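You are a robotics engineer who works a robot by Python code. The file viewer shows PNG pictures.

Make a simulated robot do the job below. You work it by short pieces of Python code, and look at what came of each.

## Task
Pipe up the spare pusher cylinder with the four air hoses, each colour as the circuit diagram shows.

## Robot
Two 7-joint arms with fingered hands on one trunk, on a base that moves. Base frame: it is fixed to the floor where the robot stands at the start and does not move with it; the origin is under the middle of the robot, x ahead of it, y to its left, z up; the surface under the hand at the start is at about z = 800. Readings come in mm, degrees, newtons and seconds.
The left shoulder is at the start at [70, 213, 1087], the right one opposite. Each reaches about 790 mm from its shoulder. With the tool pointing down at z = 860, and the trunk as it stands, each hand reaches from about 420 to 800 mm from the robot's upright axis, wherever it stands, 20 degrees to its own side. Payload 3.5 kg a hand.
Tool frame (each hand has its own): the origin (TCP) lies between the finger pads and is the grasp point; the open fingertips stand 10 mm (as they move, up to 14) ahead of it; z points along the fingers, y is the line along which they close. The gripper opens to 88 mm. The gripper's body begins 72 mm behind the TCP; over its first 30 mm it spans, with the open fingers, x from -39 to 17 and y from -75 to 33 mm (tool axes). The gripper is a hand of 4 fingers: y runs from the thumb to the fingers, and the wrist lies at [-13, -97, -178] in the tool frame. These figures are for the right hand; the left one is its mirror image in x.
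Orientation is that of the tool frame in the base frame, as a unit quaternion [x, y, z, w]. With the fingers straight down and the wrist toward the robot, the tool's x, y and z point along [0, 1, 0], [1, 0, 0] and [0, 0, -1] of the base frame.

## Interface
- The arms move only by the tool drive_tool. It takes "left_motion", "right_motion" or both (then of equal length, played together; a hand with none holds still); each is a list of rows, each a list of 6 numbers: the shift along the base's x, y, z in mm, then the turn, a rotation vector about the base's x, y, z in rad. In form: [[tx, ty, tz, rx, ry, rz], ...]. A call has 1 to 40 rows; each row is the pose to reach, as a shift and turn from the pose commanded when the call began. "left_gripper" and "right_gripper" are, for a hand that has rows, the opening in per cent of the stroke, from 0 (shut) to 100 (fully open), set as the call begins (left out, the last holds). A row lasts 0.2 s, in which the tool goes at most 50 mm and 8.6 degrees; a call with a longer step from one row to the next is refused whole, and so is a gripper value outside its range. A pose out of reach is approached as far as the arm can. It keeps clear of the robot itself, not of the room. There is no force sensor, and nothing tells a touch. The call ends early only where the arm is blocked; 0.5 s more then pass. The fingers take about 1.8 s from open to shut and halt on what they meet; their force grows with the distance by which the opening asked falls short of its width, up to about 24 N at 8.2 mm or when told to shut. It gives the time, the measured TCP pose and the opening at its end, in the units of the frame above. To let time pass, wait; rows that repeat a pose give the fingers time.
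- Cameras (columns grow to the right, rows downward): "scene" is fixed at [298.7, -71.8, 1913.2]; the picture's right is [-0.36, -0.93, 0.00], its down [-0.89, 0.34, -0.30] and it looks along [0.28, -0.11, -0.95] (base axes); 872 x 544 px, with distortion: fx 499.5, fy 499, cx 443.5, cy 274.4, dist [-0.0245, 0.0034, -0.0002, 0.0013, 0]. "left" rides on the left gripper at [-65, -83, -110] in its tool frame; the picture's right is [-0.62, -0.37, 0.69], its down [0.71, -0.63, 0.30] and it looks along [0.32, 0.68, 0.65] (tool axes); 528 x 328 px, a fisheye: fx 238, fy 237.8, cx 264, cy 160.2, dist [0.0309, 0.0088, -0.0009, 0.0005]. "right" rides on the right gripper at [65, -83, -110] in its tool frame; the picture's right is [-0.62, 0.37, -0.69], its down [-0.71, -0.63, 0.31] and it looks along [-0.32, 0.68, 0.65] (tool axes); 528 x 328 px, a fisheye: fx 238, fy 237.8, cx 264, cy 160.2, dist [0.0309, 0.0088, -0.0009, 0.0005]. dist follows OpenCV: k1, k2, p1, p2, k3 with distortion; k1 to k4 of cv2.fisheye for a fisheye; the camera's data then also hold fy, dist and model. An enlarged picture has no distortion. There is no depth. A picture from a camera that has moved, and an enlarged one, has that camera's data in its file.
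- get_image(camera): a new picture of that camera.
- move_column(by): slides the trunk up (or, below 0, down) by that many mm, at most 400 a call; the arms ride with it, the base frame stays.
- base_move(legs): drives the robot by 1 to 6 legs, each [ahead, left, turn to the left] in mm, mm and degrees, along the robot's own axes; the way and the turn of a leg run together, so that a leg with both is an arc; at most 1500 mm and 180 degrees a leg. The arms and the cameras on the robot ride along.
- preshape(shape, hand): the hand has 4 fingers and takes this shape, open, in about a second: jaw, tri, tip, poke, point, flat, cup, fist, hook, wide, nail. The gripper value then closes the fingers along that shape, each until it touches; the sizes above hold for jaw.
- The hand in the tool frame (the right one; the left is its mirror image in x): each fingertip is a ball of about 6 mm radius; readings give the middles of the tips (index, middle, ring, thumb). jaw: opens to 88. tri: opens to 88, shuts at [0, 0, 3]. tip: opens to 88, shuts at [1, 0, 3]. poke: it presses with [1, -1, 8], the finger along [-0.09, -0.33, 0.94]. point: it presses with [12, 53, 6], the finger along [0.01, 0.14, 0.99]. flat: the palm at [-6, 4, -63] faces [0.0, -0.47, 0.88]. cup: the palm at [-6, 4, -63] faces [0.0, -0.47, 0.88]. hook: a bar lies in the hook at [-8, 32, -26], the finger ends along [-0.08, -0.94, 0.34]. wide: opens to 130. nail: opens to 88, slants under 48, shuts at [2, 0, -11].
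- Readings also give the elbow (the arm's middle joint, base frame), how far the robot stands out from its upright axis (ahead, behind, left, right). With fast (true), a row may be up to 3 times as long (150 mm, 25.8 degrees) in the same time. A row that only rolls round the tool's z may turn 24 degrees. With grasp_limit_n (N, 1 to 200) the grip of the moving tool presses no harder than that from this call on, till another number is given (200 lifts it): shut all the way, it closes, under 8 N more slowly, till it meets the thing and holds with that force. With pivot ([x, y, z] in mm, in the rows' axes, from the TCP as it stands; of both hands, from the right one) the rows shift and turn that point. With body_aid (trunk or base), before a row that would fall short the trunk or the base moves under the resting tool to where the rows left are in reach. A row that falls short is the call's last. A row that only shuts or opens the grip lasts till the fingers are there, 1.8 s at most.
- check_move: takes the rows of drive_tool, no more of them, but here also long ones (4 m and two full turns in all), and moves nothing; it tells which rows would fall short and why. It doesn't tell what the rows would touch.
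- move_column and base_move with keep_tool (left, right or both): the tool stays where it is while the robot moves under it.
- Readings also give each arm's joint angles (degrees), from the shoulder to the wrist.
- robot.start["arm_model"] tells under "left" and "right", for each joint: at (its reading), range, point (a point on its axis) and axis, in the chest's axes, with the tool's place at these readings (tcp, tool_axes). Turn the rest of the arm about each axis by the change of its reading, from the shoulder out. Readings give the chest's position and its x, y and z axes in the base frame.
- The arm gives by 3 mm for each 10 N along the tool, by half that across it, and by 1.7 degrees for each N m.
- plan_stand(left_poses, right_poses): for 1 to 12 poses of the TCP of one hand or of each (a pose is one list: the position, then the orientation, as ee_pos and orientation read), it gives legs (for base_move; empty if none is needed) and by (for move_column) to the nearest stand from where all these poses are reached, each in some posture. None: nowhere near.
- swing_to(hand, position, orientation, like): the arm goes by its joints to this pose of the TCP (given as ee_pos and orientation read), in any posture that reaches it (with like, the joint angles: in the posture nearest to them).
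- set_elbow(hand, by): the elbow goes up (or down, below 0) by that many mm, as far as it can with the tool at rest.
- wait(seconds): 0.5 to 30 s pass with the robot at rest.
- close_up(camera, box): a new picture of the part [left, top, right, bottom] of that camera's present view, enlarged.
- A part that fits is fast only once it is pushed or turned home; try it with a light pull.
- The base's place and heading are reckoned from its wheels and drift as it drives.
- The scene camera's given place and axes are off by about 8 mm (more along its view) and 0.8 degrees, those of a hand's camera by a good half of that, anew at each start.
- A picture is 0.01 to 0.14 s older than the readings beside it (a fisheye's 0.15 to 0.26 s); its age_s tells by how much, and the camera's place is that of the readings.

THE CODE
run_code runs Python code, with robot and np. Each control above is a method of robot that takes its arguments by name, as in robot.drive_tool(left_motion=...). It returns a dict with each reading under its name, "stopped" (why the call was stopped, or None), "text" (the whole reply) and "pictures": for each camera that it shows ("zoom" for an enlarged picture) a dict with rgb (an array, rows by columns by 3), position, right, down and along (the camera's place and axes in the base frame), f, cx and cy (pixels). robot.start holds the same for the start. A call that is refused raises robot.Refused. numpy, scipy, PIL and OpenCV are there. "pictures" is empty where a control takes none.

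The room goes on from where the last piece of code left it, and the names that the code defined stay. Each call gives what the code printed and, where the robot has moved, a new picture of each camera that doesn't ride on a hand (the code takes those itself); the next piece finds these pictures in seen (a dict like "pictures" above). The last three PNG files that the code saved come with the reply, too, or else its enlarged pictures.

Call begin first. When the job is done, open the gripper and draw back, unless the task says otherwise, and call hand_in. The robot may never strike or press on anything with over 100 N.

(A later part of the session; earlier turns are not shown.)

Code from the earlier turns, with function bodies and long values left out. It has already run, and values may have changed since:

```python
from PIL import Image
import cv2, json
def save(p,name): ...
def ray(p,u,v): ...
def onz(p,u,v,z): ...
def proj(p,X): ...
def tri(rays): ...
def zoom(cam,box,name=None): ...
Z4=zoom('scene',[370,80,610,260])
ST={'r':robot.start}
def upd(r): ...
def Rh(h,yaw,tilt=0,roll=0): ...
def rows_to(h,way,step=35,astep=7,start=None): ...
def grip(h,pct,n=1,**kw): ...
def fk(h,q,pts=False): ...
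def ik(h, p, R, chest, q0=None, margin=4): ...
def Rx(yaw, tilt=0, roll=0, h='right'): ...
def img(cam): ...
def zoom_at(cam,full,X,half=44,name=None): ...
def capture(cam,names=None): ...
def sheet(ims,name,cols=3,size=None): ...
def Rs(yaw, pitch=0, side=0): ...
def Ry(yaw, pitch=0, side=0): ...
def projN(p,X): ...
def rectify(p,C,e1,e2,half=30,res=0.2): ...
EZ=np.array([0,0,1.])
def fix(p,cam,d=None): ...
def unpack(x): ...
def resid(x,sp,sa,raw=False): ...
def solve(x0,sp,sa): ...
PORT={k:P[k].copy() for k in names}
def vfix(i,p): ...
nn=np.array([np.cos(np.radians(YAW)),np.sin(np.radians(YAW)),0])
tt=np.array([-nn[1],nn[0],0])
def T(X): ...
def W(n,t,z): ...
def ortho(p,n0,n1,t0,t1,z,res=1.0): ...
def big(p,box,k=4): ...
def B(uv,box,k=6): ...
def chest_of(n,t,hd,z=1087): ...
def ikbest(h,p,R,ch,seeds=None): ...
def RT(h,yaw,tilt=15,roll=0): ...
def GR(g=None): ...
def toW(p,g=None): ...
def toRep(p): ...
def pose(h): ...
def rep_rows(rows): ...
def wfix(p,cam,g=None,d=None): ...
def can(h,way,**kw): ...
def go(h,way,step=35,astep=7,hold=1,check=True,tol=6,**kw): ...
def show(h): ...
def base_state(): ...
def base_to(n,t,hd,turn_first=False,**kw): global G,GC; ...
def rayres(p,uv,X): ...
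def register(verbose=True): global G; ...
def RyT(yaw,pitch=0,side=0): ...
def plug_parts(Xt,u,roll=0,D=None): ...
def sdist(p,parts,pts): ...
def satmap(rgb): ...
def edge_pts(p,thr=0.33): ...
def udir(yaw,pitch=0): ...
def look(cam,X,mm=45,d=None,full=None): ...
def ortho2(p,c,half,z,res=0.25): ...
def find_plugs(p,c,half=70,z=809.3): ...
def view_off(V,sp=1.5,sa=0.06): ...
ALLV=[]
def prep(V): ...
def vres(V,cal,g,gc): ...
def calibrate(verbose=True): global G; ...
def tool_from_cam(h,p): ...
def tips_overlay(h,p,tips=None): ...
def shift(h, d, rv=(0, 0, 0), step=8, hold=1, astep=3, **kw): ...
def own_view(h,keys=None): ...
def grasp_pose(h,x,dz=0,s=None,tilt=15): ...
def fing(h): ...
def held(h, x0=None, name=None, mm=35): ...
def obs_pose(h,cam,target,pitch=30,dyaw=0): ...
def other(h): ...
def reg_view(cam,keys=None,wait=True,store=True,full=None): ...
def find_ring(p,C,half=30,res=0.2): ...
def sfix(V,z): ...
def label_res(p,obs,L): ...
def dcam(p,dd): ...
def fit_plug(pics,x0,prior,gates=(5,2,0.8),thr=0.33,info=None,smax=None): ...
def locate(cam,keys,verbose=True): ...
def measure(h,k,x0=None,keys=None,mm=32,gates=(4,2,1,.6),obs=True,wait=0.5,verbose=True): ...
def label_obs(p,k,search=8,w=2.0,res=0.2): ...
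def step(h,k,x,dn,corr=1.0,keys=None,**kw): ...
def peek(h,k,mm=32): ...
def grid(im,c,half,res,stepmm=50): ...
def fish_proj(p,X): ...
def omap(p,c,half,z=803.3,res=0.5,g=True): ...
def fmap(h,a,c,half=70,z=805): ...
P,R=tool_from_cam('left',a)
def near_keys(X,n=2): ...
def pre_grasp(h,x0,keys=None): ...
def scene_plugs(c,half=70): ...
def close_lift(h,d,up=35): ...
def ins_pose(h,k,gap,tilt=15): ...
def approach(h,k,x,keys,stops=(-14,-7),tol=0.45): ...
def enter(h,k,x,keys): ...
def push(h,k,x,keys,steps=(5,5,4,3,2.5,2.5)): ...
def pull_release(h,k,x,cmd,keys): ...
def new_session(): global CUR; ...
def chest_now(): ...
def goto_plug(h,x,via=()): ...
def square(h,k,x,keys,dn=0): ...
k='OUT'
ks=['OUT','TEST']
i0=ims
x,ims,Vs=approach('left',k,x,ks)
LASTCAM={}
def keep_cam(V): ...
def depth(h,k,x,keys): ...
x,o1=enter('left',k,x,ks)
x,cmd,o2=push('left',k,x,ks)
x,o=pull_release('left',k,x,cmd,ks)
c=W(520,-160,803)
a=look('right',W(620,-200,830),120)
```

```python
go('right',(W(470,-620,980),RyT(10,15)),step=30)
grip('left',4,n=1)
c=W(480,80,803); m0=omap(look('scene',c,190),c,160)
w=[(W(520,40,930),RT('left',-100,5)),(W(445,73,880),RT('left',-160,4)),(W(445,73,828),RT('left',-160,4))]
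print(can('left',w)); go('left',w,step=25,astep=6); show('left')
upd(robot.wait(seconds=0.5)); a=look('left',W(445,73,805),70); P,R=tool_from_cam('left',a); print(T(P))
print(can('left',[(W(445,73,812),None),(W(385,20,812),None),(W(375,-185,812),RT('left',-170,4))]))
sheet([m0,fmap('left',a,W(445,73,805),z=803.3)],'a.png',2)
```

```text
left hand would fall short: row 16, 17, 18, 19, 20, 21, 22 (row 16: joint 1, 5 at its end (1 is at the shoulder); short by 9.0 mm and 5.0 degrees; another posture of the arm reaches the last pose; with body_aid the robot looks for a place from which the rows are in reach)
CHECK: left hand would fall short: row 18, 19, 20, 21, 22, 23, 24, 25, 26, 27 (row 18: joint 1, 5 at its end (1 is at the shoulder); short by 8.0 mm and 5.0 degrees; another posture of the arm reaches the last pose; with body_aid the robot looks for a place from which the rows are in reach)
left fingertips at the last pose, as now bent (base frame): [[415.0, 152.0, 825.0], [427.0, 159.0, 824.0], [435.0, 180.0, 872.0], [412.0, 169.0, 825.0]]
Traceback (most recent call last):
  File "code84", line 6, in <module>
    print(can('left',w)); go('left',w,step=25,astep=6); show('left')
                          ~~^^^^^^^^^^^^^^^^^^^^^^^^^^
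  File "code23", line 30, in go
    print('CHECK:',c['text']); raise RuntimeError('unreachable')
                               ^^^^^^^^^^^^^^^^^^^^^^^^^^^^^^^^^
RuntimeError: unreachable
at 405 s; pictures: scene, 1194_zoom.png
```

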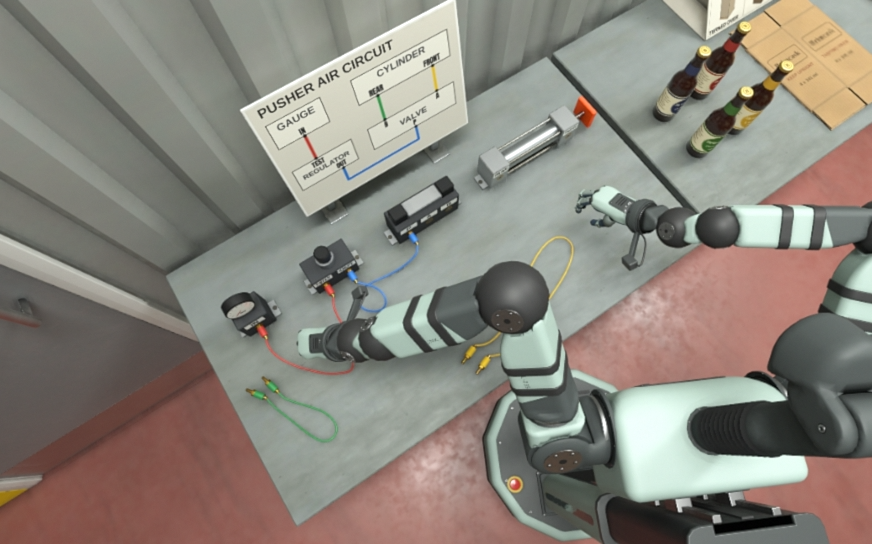

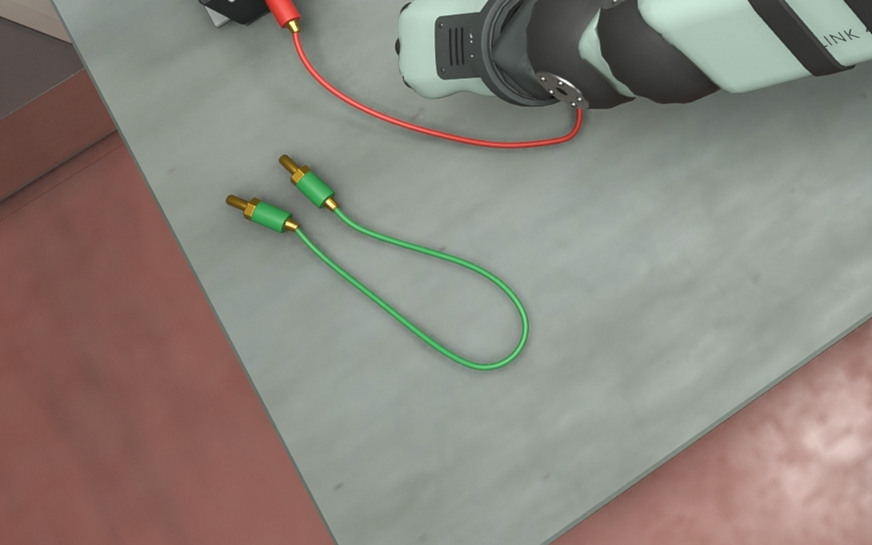

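```python
upd(robot.move_column(by=130,keep_tool='both')); show('left'); show('right')
for yw in (-90,-110,-130,-150):
    w=[(W(520,30,930),RT('left',-80,5)),(W(445,73,880),RT('left',yw,4)),(W(445,73,812),None),(W(385,20,812),None),(W(375,-185,812),RT('left',min(yw,-140),4))]
    print(yw,can('left',w,step=45,astep=8)[:200])
```

```text
left T [560.57 -39.43 948.81] yaw -29.9 tilt 10.0 roll -0.2 open 5.1 q [129.2, 22.2, -57.4, 117.5, -14.0, 19.8, 46.9] elb [ 433. -265. 1366.] None
right T [ 471.03 -620.19  980.21] yaw 100.0 tilt 0.1 roll 15.2 open 25.9 q [110.9, 17.4, 57.8, 115.2, 26.4, 34.7, -42.1] elb [ 193. -845. 1297.] None
-90 every row is in reach
-110 every row is in reach
-130 every row is in reach
-150 left hand would fall short: row 15, 16, 17, 18 (row 15: joint 1, 5 at its end (1 is at the shoulder); short by 6.0 mm and 3.0 degrees; another posture of the arm reaches the last pose; with body_aid t
at 407 s; pictures: scene
```

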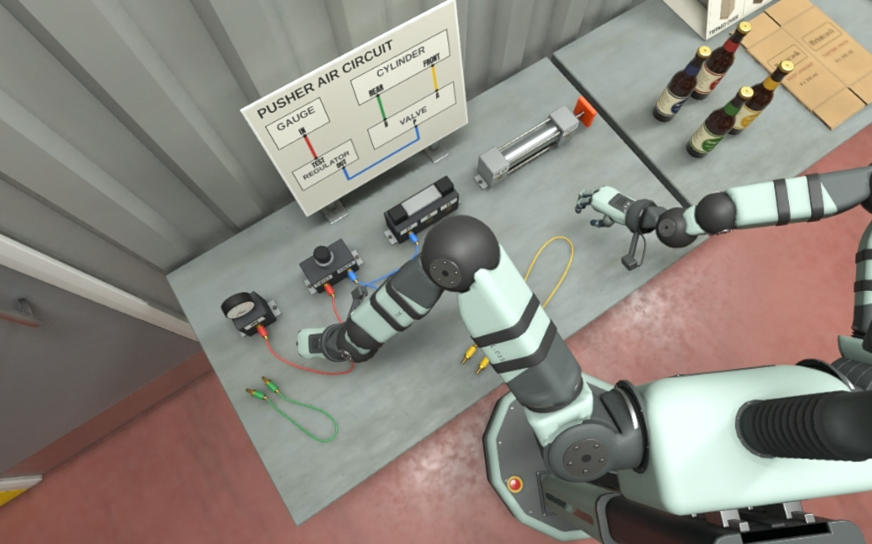

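```python
w=[(W(520,30,930),RT('left',-80,5)),(W(445,73,880),RT('left',-120,4)),(W(445,73,828),None)]
go('left',w,step=25,astep=6); show('left')
upd(robot.wait(seconds=0.5)); a=look('left',W(445,73,805),70); P,R=tool_from_cam('left',a); print(T(P))
sheet([m0,fmap('left',a,W(445,73,805),z=803.3)],'a.png',2)
```

```text
left T [445.15  70.95 829.21] yaw -120.0 tilt 4.3 roll 0.0 open 5.1 q [147.2, 86.9, -85.5, 56.9, -72.3, -17.9, -54.7] elb [ 314.  -17. 1199.] None
[443.98  71.29 829.01]
at 412 s; pictures: scene, a.png
```

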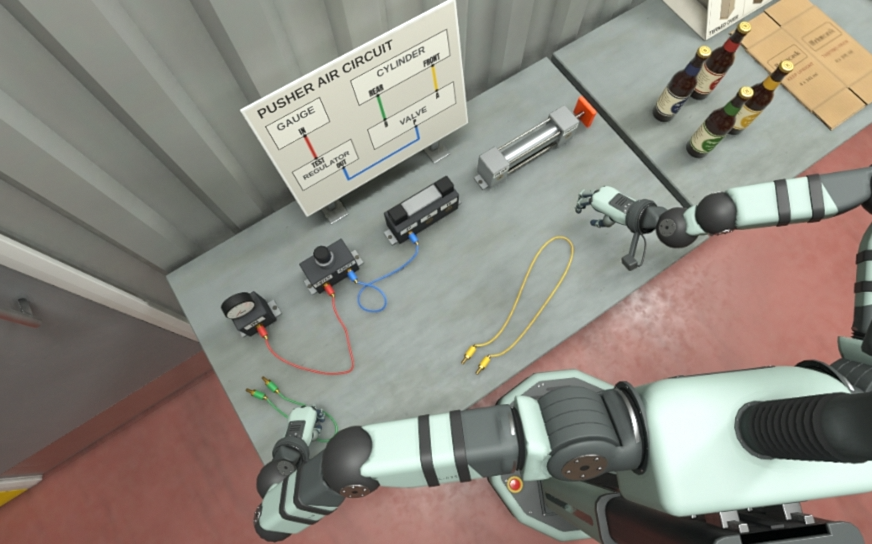

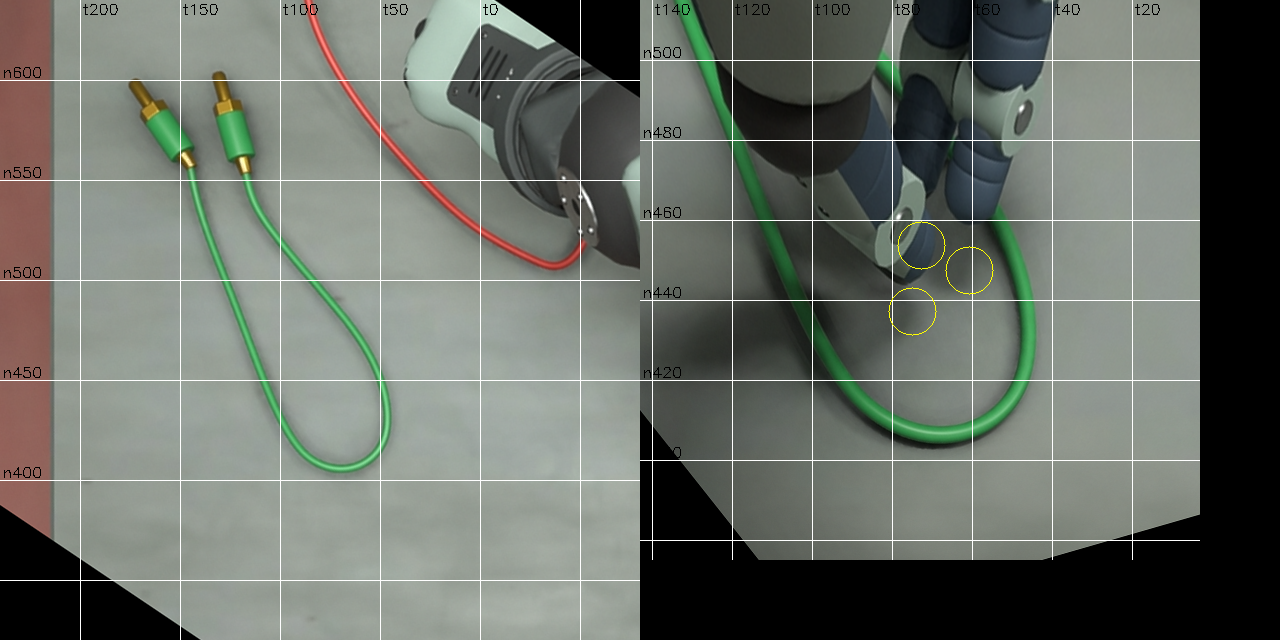

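```python
shift('left',[-3,5,811.7-829.1],step=5); show('left')
shift('left',[-30,-12,0],step=8,hold=0); shift('left',[-27,-45,0],step=8); show('left')
s0=img('scene')
shift('left',[-8,-90,0],rv=np.radians(-10)*EZ,step=8); show('left'); upd(robot.wait(seconds=0.5))
c=W(450,10,803); m1=omap(look('scene',c,190),c,160); m2=omap(wfix(img('left'),'left'),c,160)
sheet([m1,m2],'a.png',2)
```

```text
left T [441.91  75.77 810.21] yaw -120.0 tilt 4.3 roll 0.1 open 5.2 q [147.9, 91.6, -84.1, 50.5, -71.3, -19.9, -53.5] elb [ 302.  -15. 1178.] None
left T [386.23  19.76 811.91] yaw -120.0 tilt 4.3 roll 0.0 open 5.1 q [142.3, 82.3, -85.5, 81.8, -72.2, -9.1, -73.8] elb [ 326.  -24. 1219.] None
left T [377.16 -70.   810.81] yaw -130.0 tilt 4.3 roll -0.0 open 3.9 q [140.5, 74.4, -76.7, 103.5, -63.2, -8.2, -94.0] elb [ 348.  -43. 1246.] None
at 420 s; pictures: scene, a.png
```

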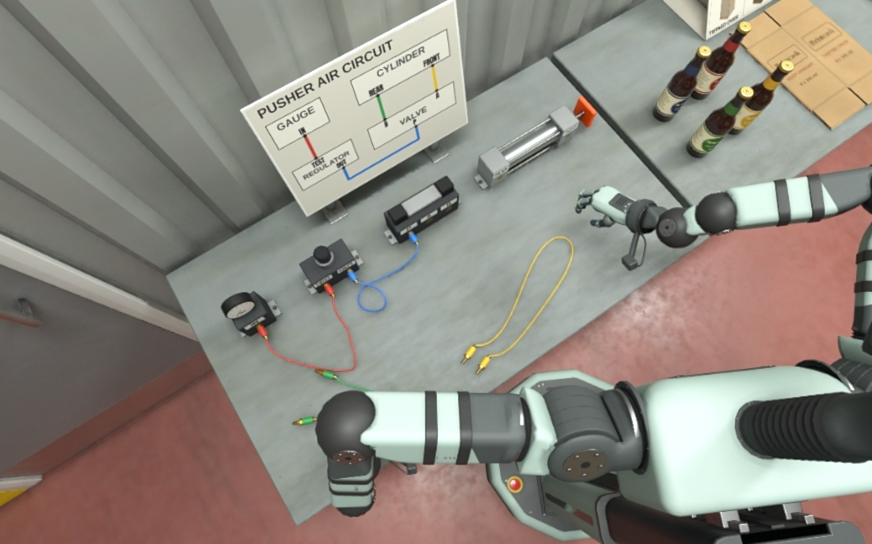

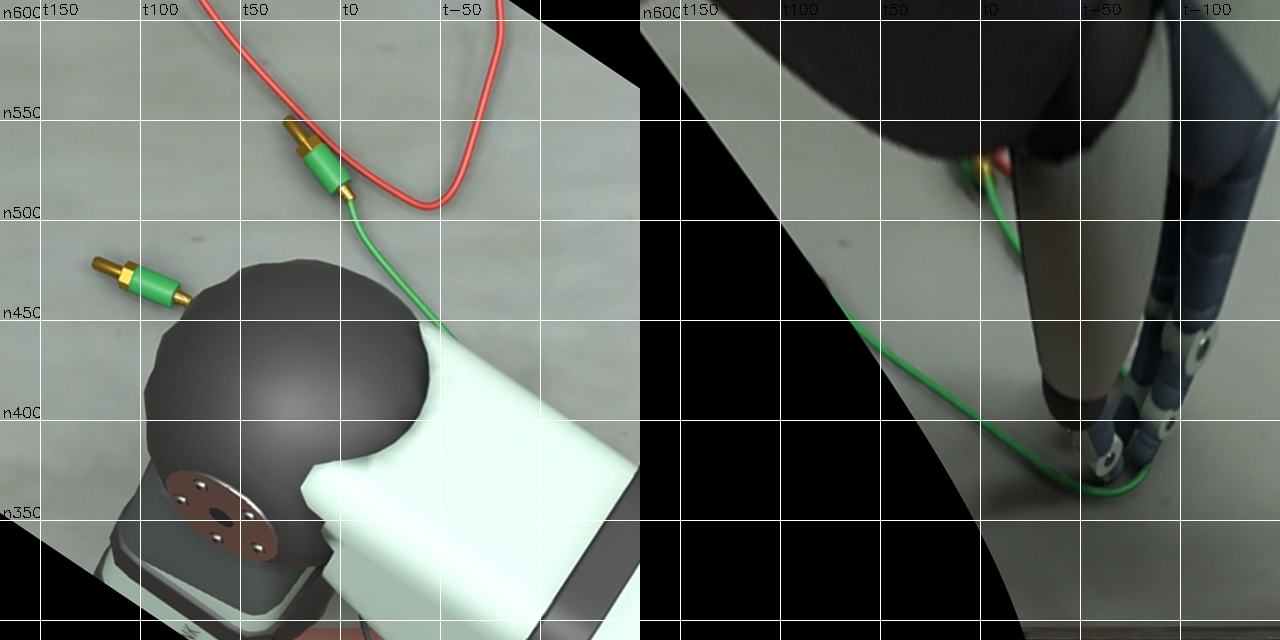

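```python
shift('left',[5,-125,0],rv=np.radians(-12)*EZ,step=7); show('left'); upd(robot.wait(seconds=0.5))
shift('left',[2,5,0]); shift('left',[0,0,20],step=5,hold=0); shift('left',[40,0,60],step=20)
go('left',[(W(520,20,960),RT('left',-110,5))],step=30)
upd(robot.wait(seconds=2))
c=W(470,-130,803); m1=omap(look('scene',c,230),c,200); m2=omap(wfix(img('left'),'left'),c,200)
sheet([m1,m2],'a.png',2)
```

```text
left T [ 382.   -195.09  810.91] yaw -142.0 tilt 4.4 roll -0.2 open 4.5 q [141.0, 69.8, -58.7, 122.6, -43.7, 0.7, -110.3] elb [ 370.  -57. 1263.] None
at 432 s; pictures: scene, a.png
```

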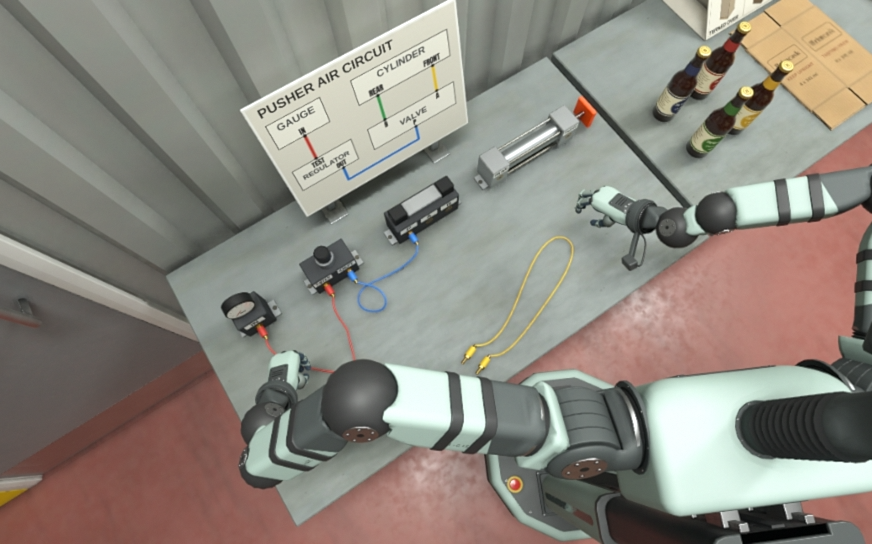

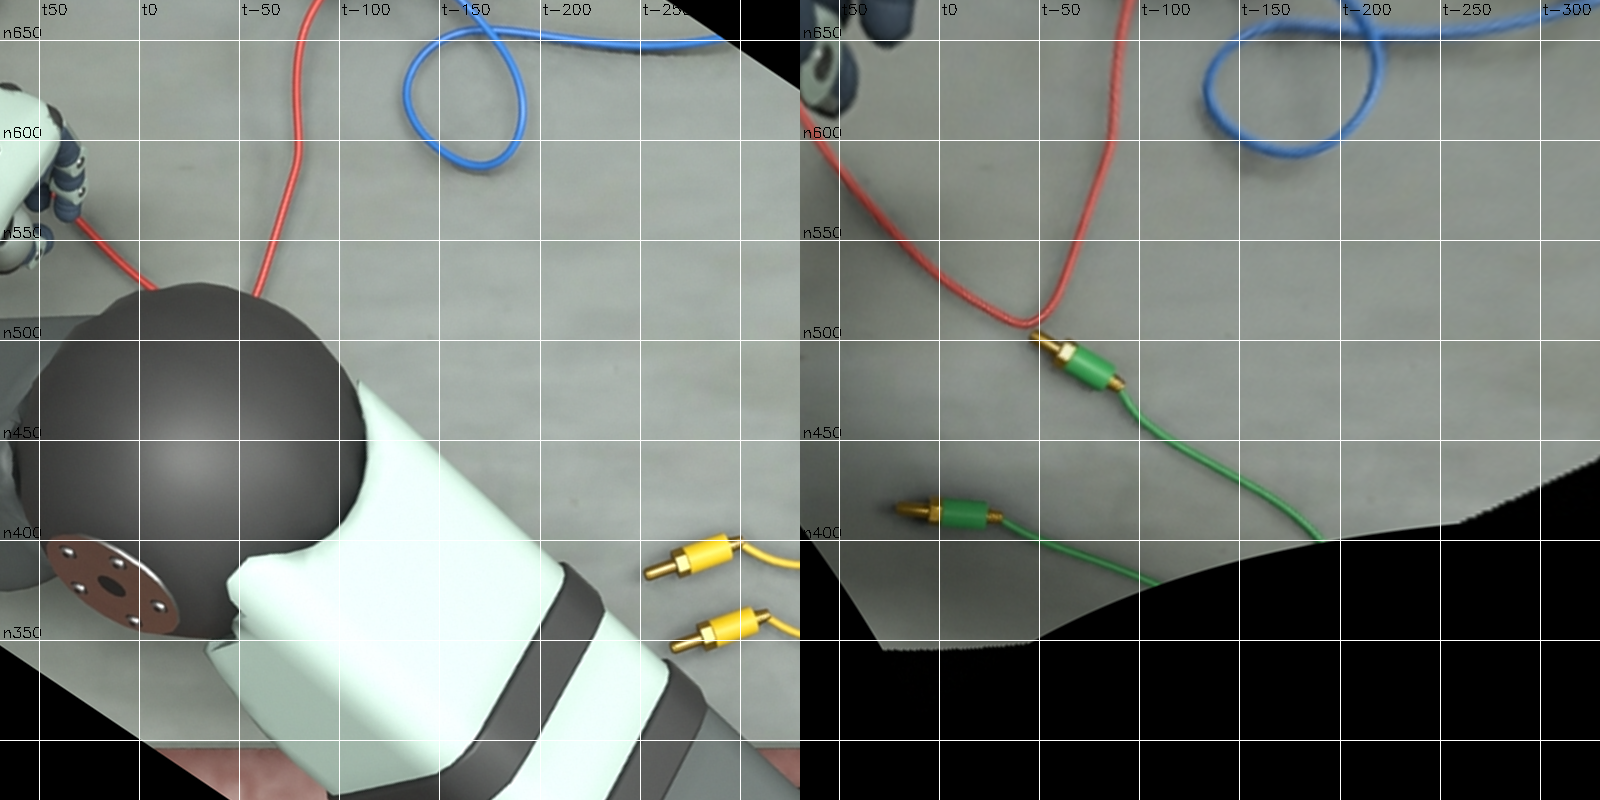

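```python
w=[(W(540,-150,1000),RyT(-35,10)),(W(560,-340,1020),RyT(-38,10))]
print(can('left',w)); go('left',w,step=30); show('left')
r=upd(robot.set_elbow(hand='left',by=-150)); show('left')
```

```text
every row is in reach
left T [ 561.87 -340.08 1016.51] yaw -127.9 tilt 0.1 roll 10.0 open 4.7 q [143.7, 11.2, -46.3, 131.3, -54.8, 17.1, -50.3] elb [ 380. -301. 1431.] None
left T [ 561.61 -339.41 1017.31] yaw -127.9 tilt 0.0 roll 9.7 open 4.7 q [124.3, -2.5, -63.7, 129.7, -83.0, 21.9, -46.4] elb [ 409. -389. 1368.] None
at 436 s; pictures: scene
```

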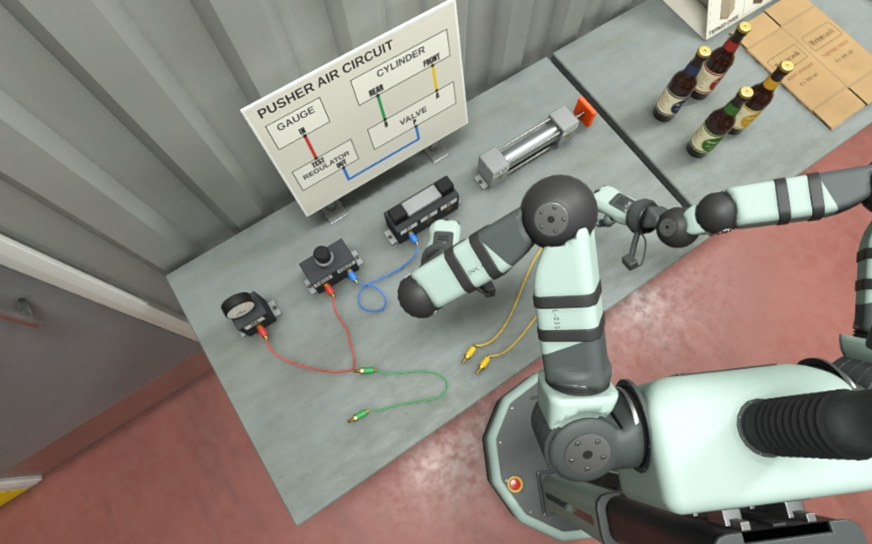

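```python
base_to(20,-590,28); new_session()
show('left'); show('right')
p,R=W(330,-170,1080),RyT(15,10)
q,e,m=ikbest('left',p,R,chest_now(),[[130,45,45,110,45,0,-30]]); print(q,e,m)
```

```text
base [  16.  -594.7   29.9] None
left T [ 221.76  -82.28 1016.81] yaw -70.1 tilt 0.2 roll 9.9 open 4.7 q [124.4, -2.4, -63.5, 129.7, -82.9, 21.9, -46.5] elb [ 182. -240. 1367.] None
right T [ 412.29 -307.87  980.71] yaw 158.2 tilt -0.0 roll 15.1 open 25.9 q [110.7, 17.3, 57.7, 115.2, 26.3, 34.9, -42.3] elb [ 452. -664. 1301.] None
[130.14  62.01  61.92 129.39  54.74  17.26 -40.81] 0.00455141349921684 14.609736344201195
at 440 s; pictures: scene
```

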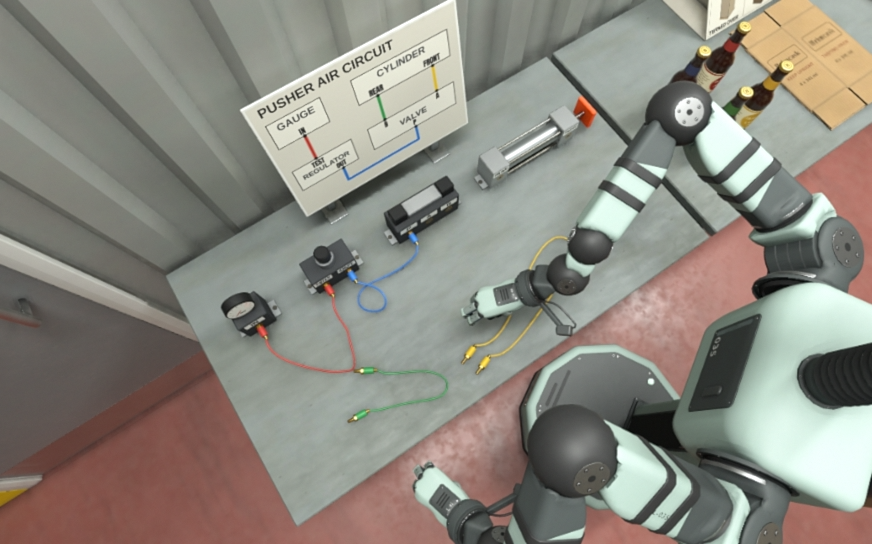

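```python
def swing(h,p,R,like):
    r=upd(robot.swing_to(hand=h,position=[float(v) for v in toRep(p)],orientation=[float(v) for v in (GR().inv()*R).as_quat()],like=[float(v) for v in like])); show(h); return r
for p,R in [(W(570,-450,940),RyT(15,15)),(W(590,-600,920),RyT(-5,15)),(W(590,-760,920),RyT(5,20))]:
    go('right',(p,R),step=30); reg_view('right'); show('right')
calibrate()
p,R=W(290,-80,1050),RyT(15,10)
q,e,m=ikbest('left',p,R,chest_now(),[[130,45,45,110,45,0,-30]]); print(q,e,m)
swing('left',p,R,q)
ys=scene_plugs(W(372,-285,808),55)
sheet([V['full']['rgb'] for V in ALLV[-3:]],'a.png',3)
```

```text
right sees ['A', 'B']
right T [ 569.67 -450.36  939.01] yaw 105.1 tilt -0.3 roll 15.1 open 25.9 q [105.9, 20.4, 54.3, 108.4, 68.6, 46.0, 14.2] elb [ 470. -673. 1276.] None
right sees ['REAR']
right T [ 590.96 -597.92  920.31] yaw 85.2 tilt 0.5 roll 14.7 open 25.9 q [114.2, 24.5, 32.6, 119.5, 70.4, 44.6, 41.5] elb [ 462. -709. 1305.] None
right sees ['REAR']
right T [ 589.72 -763.04  919.71] yaw 94.5 tilt 0.0 roll 20.2 open 25.9 q [138.4, 52.5, -28.3, 129.9, -34.7, 56.5, -58.2] elb [ 418. -887. 1324.] None
chi 104 198 L [-3.05  3.54  3.35 -0.16 -0.46 -0.36] [0.53 0.41 0.44] R [-1.27 -0.03  0.08 -0.    0.08  0.26] [0.5  0.44 0.42] G0 [-0.03  0.43  0.83  0.27] G [-0.87  3.02  4.37  0.3 ] [0.19 1.12 2.17 0.57] last d [ 0.61  0.08  0.5  -0.01  0.02  0.01]
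[133.47  80.55  52.87 120.65  48.96  10.87 -67.1 ] 0.0040971175817343455 23.354027655577923
left T [ 290.02  -79.39 1049.1 ] yaw -75.2 tilt 0.2 roll 9.9 open 4.7 q [137.9, 80.4, 49.2, 121.3, 49.0, 10.2, -66.4] elb [-113.  -92. 1251.] None
scene plug [ 381.86 -251.72  808.4   109.38   -0.    -15.53]
scene plug [ 345.46 -264.63  808.4   109.38    0.01    9.77]
at 452 s; pictures: scene, a.png
```

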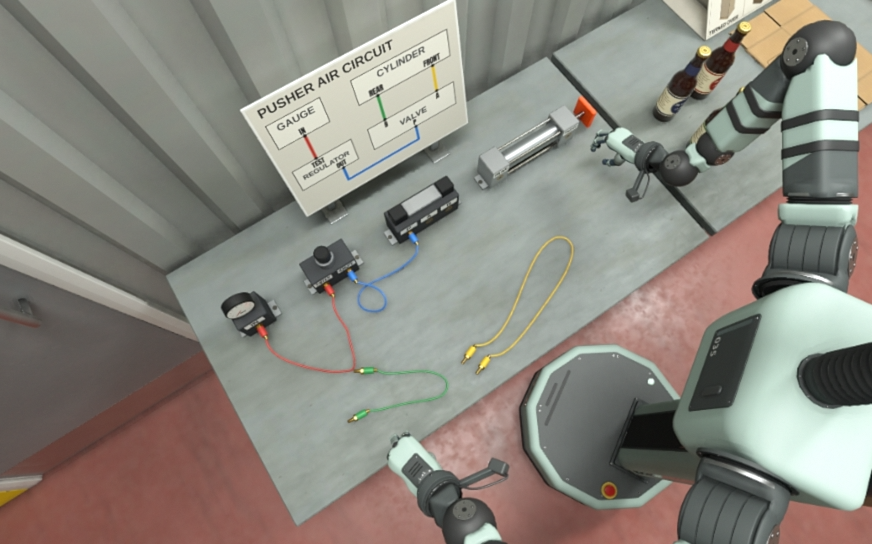

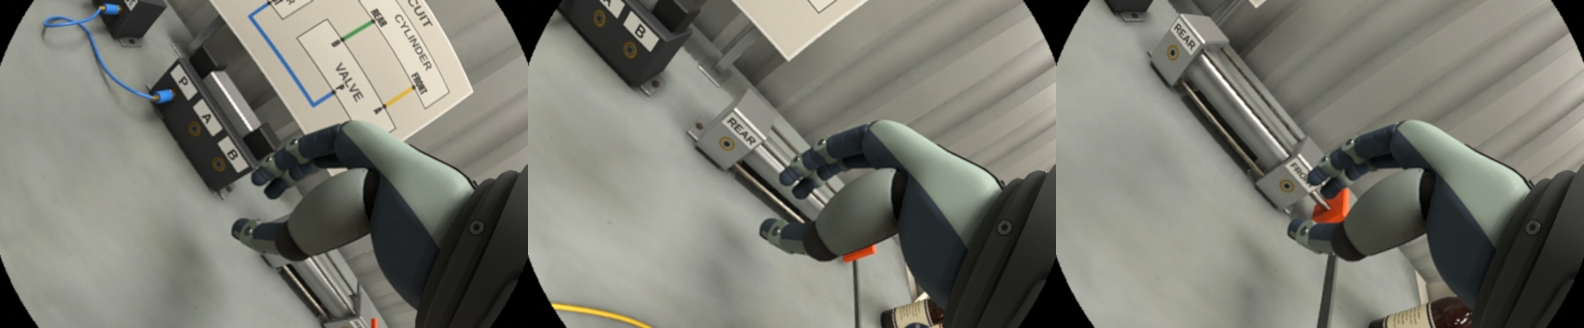

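```python
reg_view('right')
go('right',(W(560,-560,930),RyT(0,10)),step=30); reg_view('right')
calibrate()
xy=ys[0].copy()
via=[(W(470,-380,900),RT('right',100,10))]
print(can('right',via+[grasp_pose('right',xy,70),grasp_pose('right',xy,0)]))
x,d,o=goto_plug('right',xy,via)
sheet(o,'a.png',2)
```

```text
right sees ['REAR', 'FRONT']
right sees ['A', 'B', 'REAR']
chi 113 208 L [-3.06  3.55  3.34 -0.16 -0.46 -0.37] [0.53 0.41 0.44] R [-1.25 -0.07  0.08 -0.    0.07  0.26] [0.5  0.44 0.42] G0 [-0.03  0.44  0.85  0.26] G [-1.21  1.35  8.06  0.29] [0.08 0.61 0.98 0.55] last d [-0.54 -0.07  0.28 -0.02 -0.02  0.06]
every row is in reach
right T [ 391.44 -283.75  835.09] yaw 109.6 tilt 15.1 roll 0.2 open 25.9 q [96.0, -14.2, 47.7, 88.6, 48.9, 33.3, 28.1] elb [ 381. -527. 1226.] None
  right rings [] labels [('P', 24), ('OUT', 24)] off [-1.76 -1.93 -0.02] chi 6.2
plug [ 381.39 -251.25  808.7   109.64   -0.26  -27.58] tool [ 391.75 -283.94  833.96] shift [  0.73   1.61 -21.56] turn [-0.16  0.27  0.19]
  right rings [] labels [('P', 24), ('OUT', 24)] off [-1.15 -0.01  0.83] chi 3.6
plug [ 381.43 -251.84  808.8   108.86   -0.43   47.51] tool [ 392.49 -282.71  815.95] shift [-0.39 -0.35 -3.55] turn [-0.23 -0.27 -0.71]
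at 464 s; pictures: scene, a.png
```

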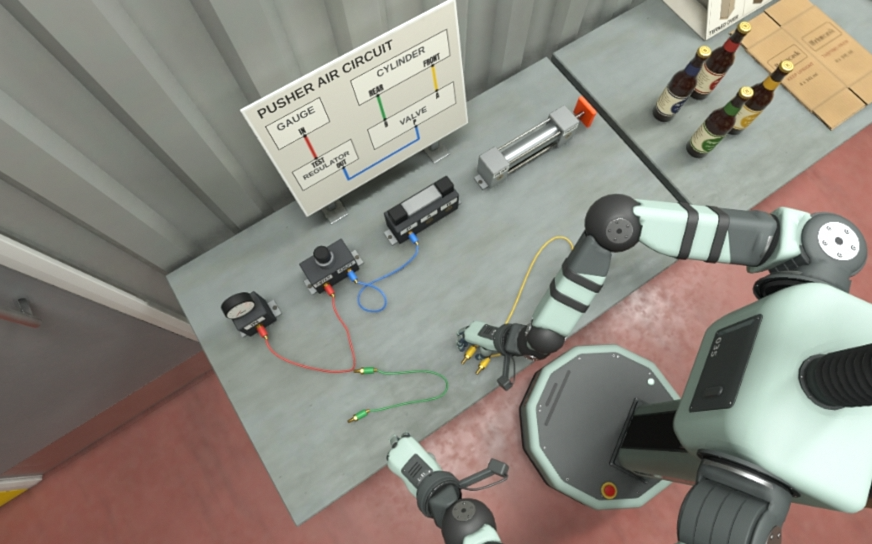

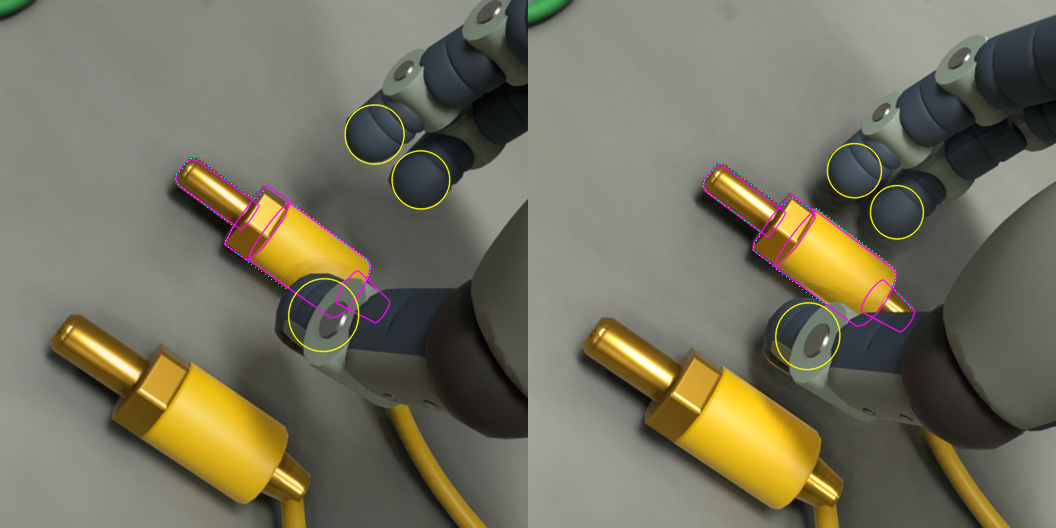

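```python
o=close_lift('right',d+[0,0,-0.3],40)
k='FRONT';ks=['FRONT','REAR']
w1=[(W(460,-370,980),RT('right',88)),(W(540,-550,1050),RT('right',55))]
w2=[(W(560,-760,960),RT('right',20)),(W(570,-805,875),RT('right',0)),ins_pose('right',k,25)]
print(can('right',w1+w2))
go('right',w1,step=14,astep=4); show('right'); fing('right'); s0=img('scene')
go('right',w2,step=14,astep=4); show('right'); fing('right')
p,R=obs_pose('left',PORT[k]+W(-286,277,84),PORT[k],30,-8); print(T(p))
wl=[(W(400,-250,1000),RyT(-15,20)),(W(480,-450,920),RyT(-40,28)),(p,R)]
print(can('left',wl))
sheet(o+[s0['rgb']],'a.png',3)
```

```text
467.3 10.7 [[7.3, 8.5, 2.0], [-7.3, 11.1, 3.2], [-21.4, -6.1, -51.8], [0.3, -12.0, 2.1]]
470.3 10.0 [[8.4, 9.1, 3.0], [-7.7, 10.3, 3.2], [-20.9, -4.1, -55.0], [0.3, -12.0, 2.1]]
every row is in reach
right T [ 539.01 -549.68 1050.99] yaw 54.8 tilt 14.9 roll -0.2 open 9.8 q [140.6, 15.4, 40.5, 123.4, 69.2, 0.9, 69.8] elb [ 381. -704. 1422.] None
476.5 9.8 [[6.9, 9.3, 2.8], [-6.8, 11.2, 3.2], [-20.9, -4.1, -55.0], [0.3, -12.0, 2.1]]
right T [ 638.65 -790.65  844.09] yaw 0.1 tilt 15.0 roll 0.2 open 8.9 q [106.1, 27.7, 14.5, 86.8, 59.2, -0.9, 87.7] elb [ 473. -734. 1258.] None
483.0 8.9 [[6.7, 7.2, 3.2], [-6.8, 11.2, 3.2], [-20.9, -4.1, -55.0], [0.3, -12.0, 2.1]]
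[ 540.86 -570.75  872.43]
every row is in reach
at 483 s; pictures: scene
```

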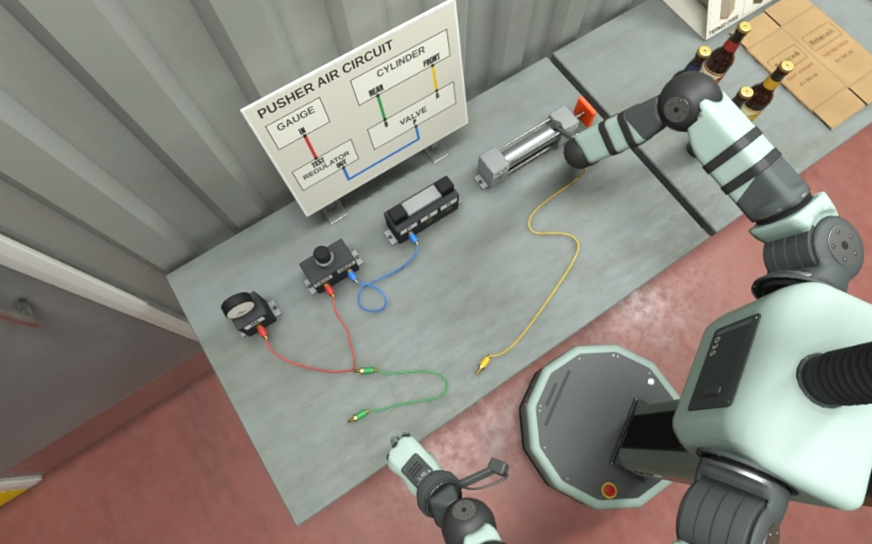

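```python
go('left',wl,step=30); show('left')
x,pics,ims,Vs=measure('right',k,keys=ks)
sheet(ims+[Vs[1]['full']['rgb']]+Vs[0]['dbg']+Vs[1]['dbg'],'a.png',3)
```

```text
left T [ 540.   -573.3   872.89] yaw -141.8 tilt -0.3 roll 30.3 open 4.7 q [76.4, -3.2, 58.2, 66.7, -10.7, -5.9, -94.0] elb [ 243. -272. 1134.] None
  right rings [] labels [('FRONT', 20)] off [ 0.35 -0.2   1.07] chi 1.1
  left rings ['FRONT'] labels [('FRONT', 21)] off [ 0.67  0.21 -0.11] chi 4.4
tip-port [-24.69   1.29  -3.42] sd [0.17 0.24 0.13] yaw,pitch [ 4.05 -2.18] tool [ 639.15 -791.05  844.7 ] in hand [29.54 -3.61 14.79]
at 489 s; pictures: scene, a.png
```

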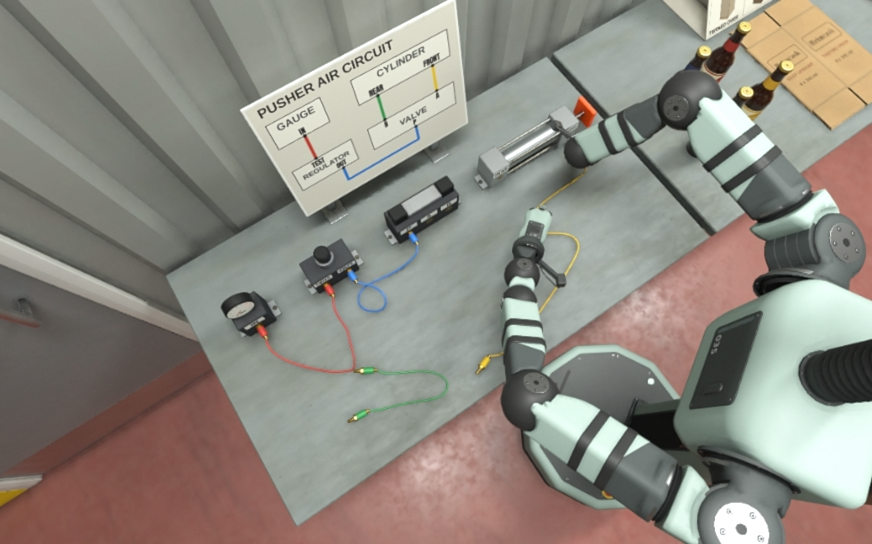

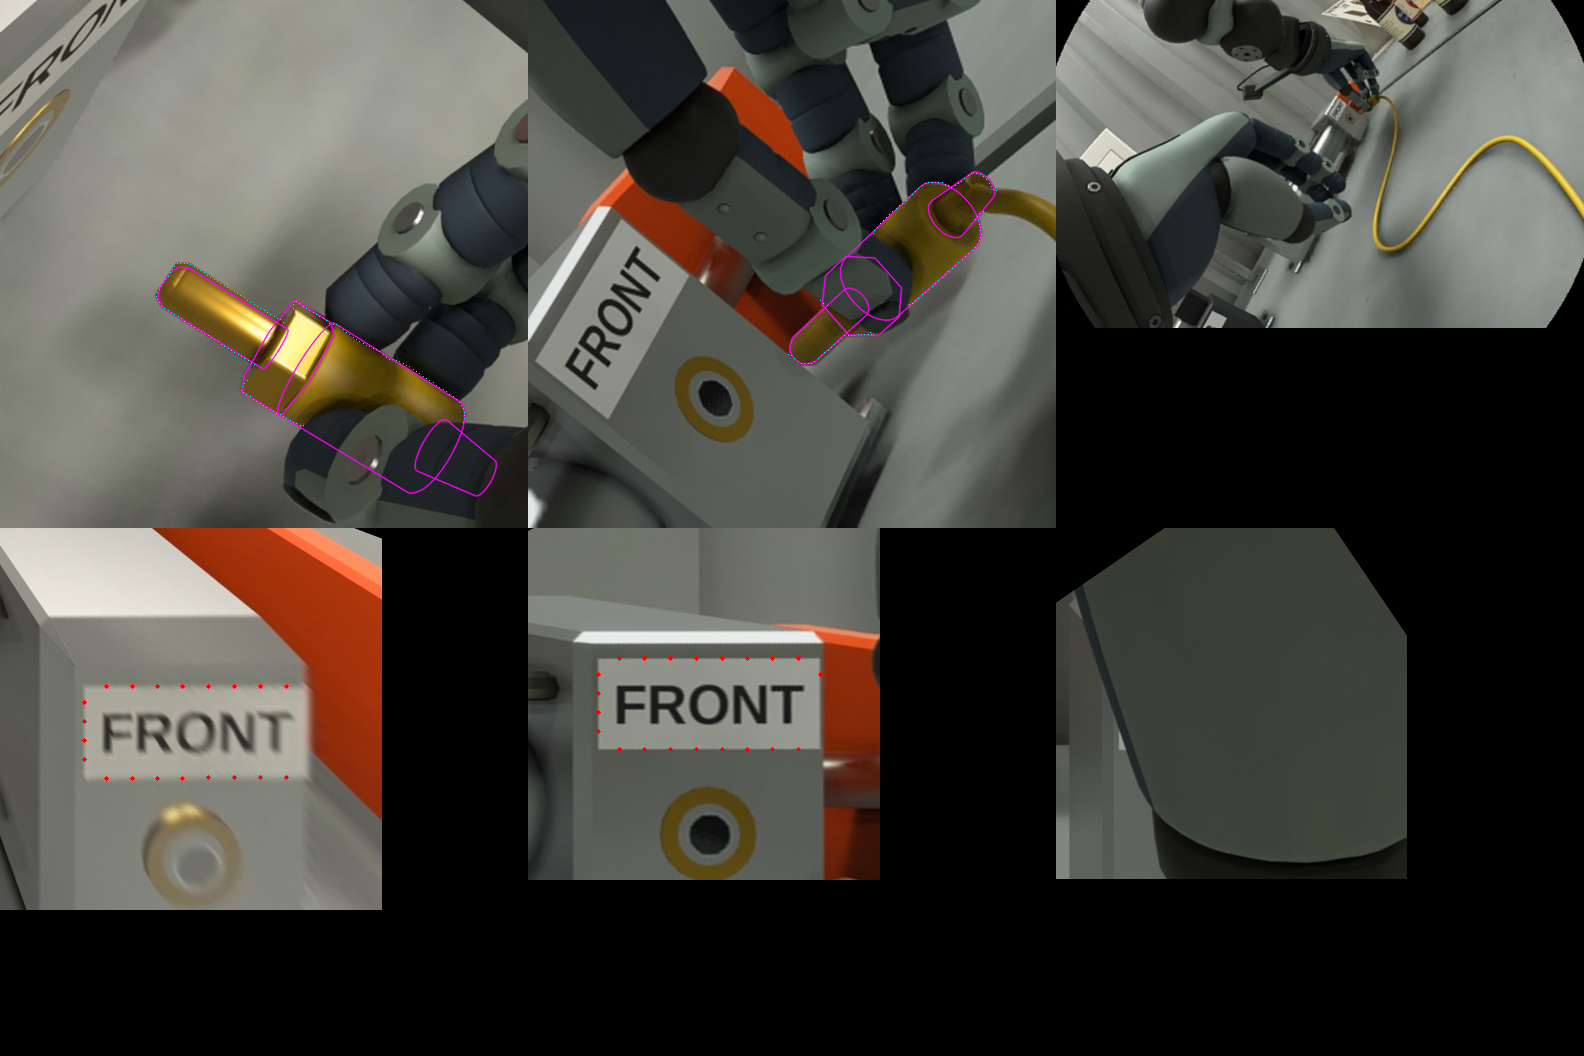

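```python
z4=wfix(Z4,'scene')
for n_,uv,z in [('plate top near',(757,95),881),('plate top near2',(745,100),881),('plate top far',(708,50),881),('plate bottom near',(735,143),806),('block top near right',(705,126),881)]: print(n_,T(onz(z4,*uv,z)))
keep_cam(Vs[1])
x,pics,ims,Vs=square('right',k,x,ks,3)
x,ims,Vs=approach('right',k,x,ks); fing('right')
sheet(ims+Vs[0]['dbg']+Vs[1]['dbg'][:1],'a.png',2)
```

```text
plate top near [ 696.37 -865.55  881.  ]
plate top near2 [ 698.1  -854.45  881.  ]
plate top far [ 752.58 -859.93  881.  ]
plate bottom near [ 699.65 -871.94  806.  ]
block top near right [ 696.96 -812.13  881.  ]
  right rings [] labels [('FRONT', 20)] off [ 0.01 -0.76  1.72] chi 4.1
  left rings ['FRONT'] labels [('FRONT', 20)] off [ 0.57  0.35 -0.04] chi 3.7
tip-port [-22.46   1.59   1.46] sd [0.16 0.23 0.12] yaw,pitch [1.18 1.7 ] tool [ 641.15 -788.72  847.46] in hand [29.57 -3.79 13.96]
  right rings [] labels [('FRONT', 13)] off [ 1.45 -1.25  1.26] chi 6.1
  left rings ['FRONT'] labels [] off [0.48 0.48 0.02] chi 0.2
tip-port [-13.32  -0.85   0.63] sd [0.15 0.22 0.1 ] yaw,pitch [-0.61  2.47] tool [ 649.6  -790.92  845.55] in hand [30.59 -3.68 13.08]
  right rings [] labels [] off [0. 0. 0.] chi 0.0
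  left rings [] labels [('FRONT', 16)] off [-0.21  1.01  0.08] chi 0.9
tip-port [-10.35   3.53   1.22] sd [0.64 0.72 0.24] yaw,pitch [-0.36  2.13] tool [ 652.72 -789.21  842.35] in hand [31.39 -6.27  9.35]
494.6 8.8 [[8.7, 8.0, 2.6], [-7.8, 10.5, 3.4], [-20.9, -4.1, -55.0], [-0.2, -11.5, 2.3]]
at 495 s; pictures: scene, a.png
```

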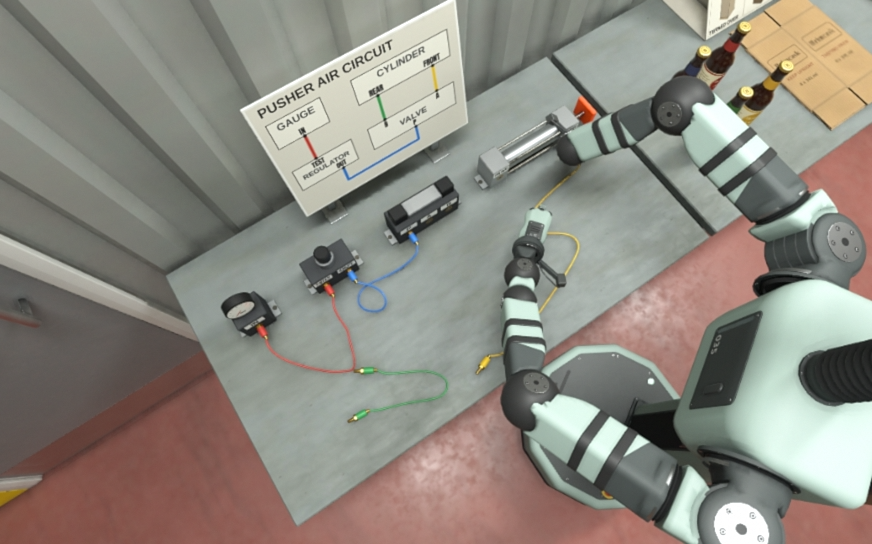

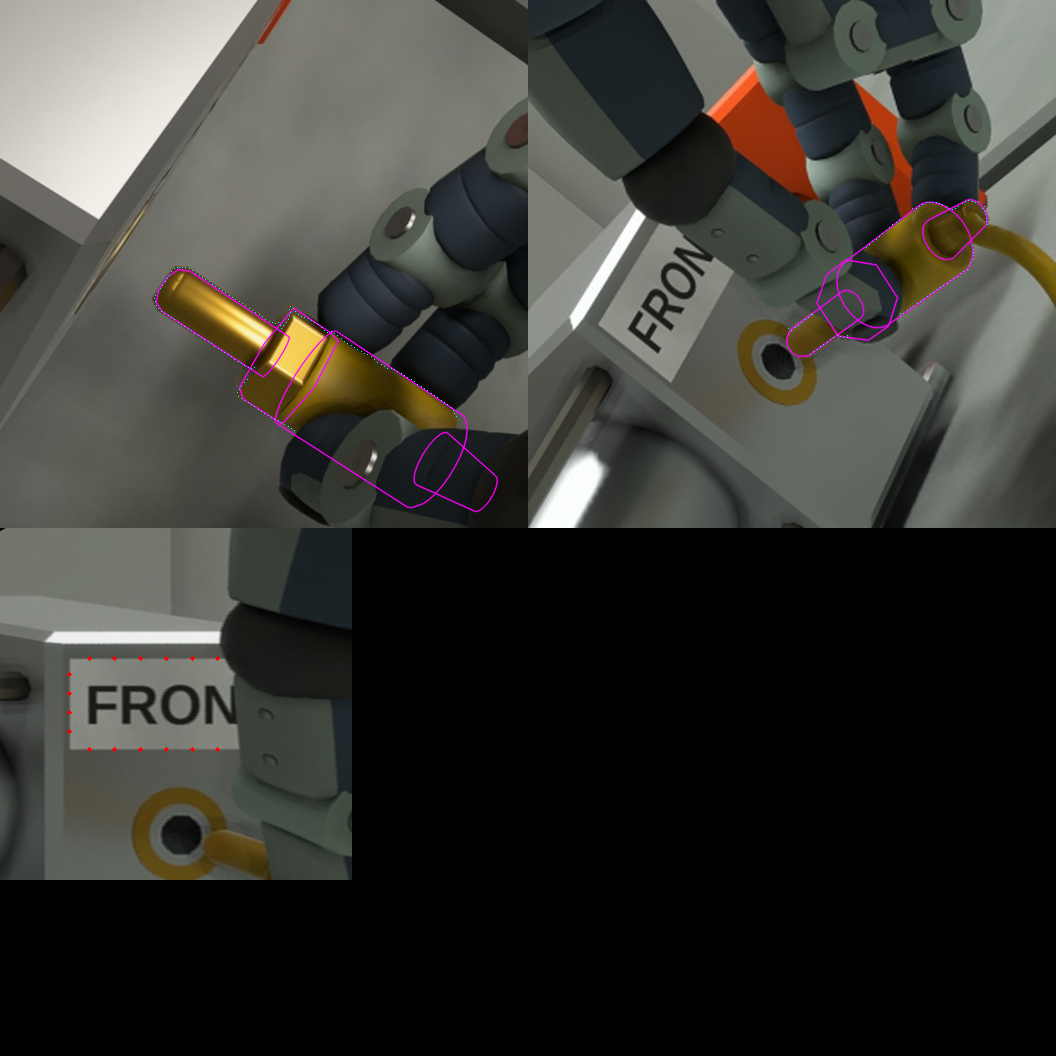

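```python
def sliver(cam,V,k):
    fw=wfix(V['full'],cam); z=zoom_at(cam,fw,PORT[k],35); zw=wfix(z,cam)
    a=np.linspace(0,2*np.pi,60)[:,None]; ringp=PORT[k]+9.3*(np.cos(a)*tt+np.sin(a)*EZ); q=projN(zw,ringp); c=projN(zw,PORT[k]); pm=zw['f']/((PORT[k]-zw['position'])@zw['along'])
    u=np.linalg.svd(q-q.mean(0))[2][0]; Lp=np.ptp(q@u)
    f=cv2.GaussianBlur(z['rgb'].astype(np.float32),(0,0),0.8); y=(f[...,0]-f[...,2])/(f[...,0]+f[...,2]+20)
    yy,xx=np.mgrid[:y.shape[0],:y.shape[1]]; s=(xx-c[0])*u[0]+(yy-c[1])*u[1]; w=-(xx-c[0])*u[1]+(yy-c[1])*u[0]
    win=(abs(s)<Lp/2+4*pm)&(abs(w)<3.5*pm); im=z['rgb'].copy(); best=None
    for thr in (0.16,0.13,0.11,0.095,0.08):
        m=cv2.morphologyEx(((y>thr)&win).astype(np.uint8),cv2.MORPH_CLOSE,np.ones((7,7),np.uint8)); n,lab,st,_=cv2.connectedComponentsWithStats(m)
        if n<2: continue
        mm=lab==1+st[1:,4].argmax(); L=np.ptp(s[mm])
        if abs(L/Lp-1)<0.06 and (best is None or abs(L/Lp-1)<best[0]): best=(abs(L/Lp-1),mm,L/Lp,thr)
    if best is None: return None,im
    mm=best[1]; s0=(s[mm].max()+s[mm].min())/2; e=mm&(abs(s-s0)>0.42*Lp); w0=(w[e&(s>s0)].mean()+w[e&(s<s0)].mean())/2
    uv=c+s0*u+w0*np.array([-u[1],u[0]]); im[mm]=(im[mm]*0.5+[0,120,0]).astype(np.uint8); cv2.circle(im,(int(uv[0]),int(uv[1])),3,(255,0,0),-1)
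    return (k,z,uv),im
V=locate('right',[k]); o_,im=sliver('right',V,k); print(o_ is not None)
Image.fromarray(cv2.resize(im,None,fx=1.6,fy=1.6)).save('a.png')
```

```text
right rings [] labels [] off [0. 0. 0.] chi 0.0
True
at 495 s; pictures: a.png
```

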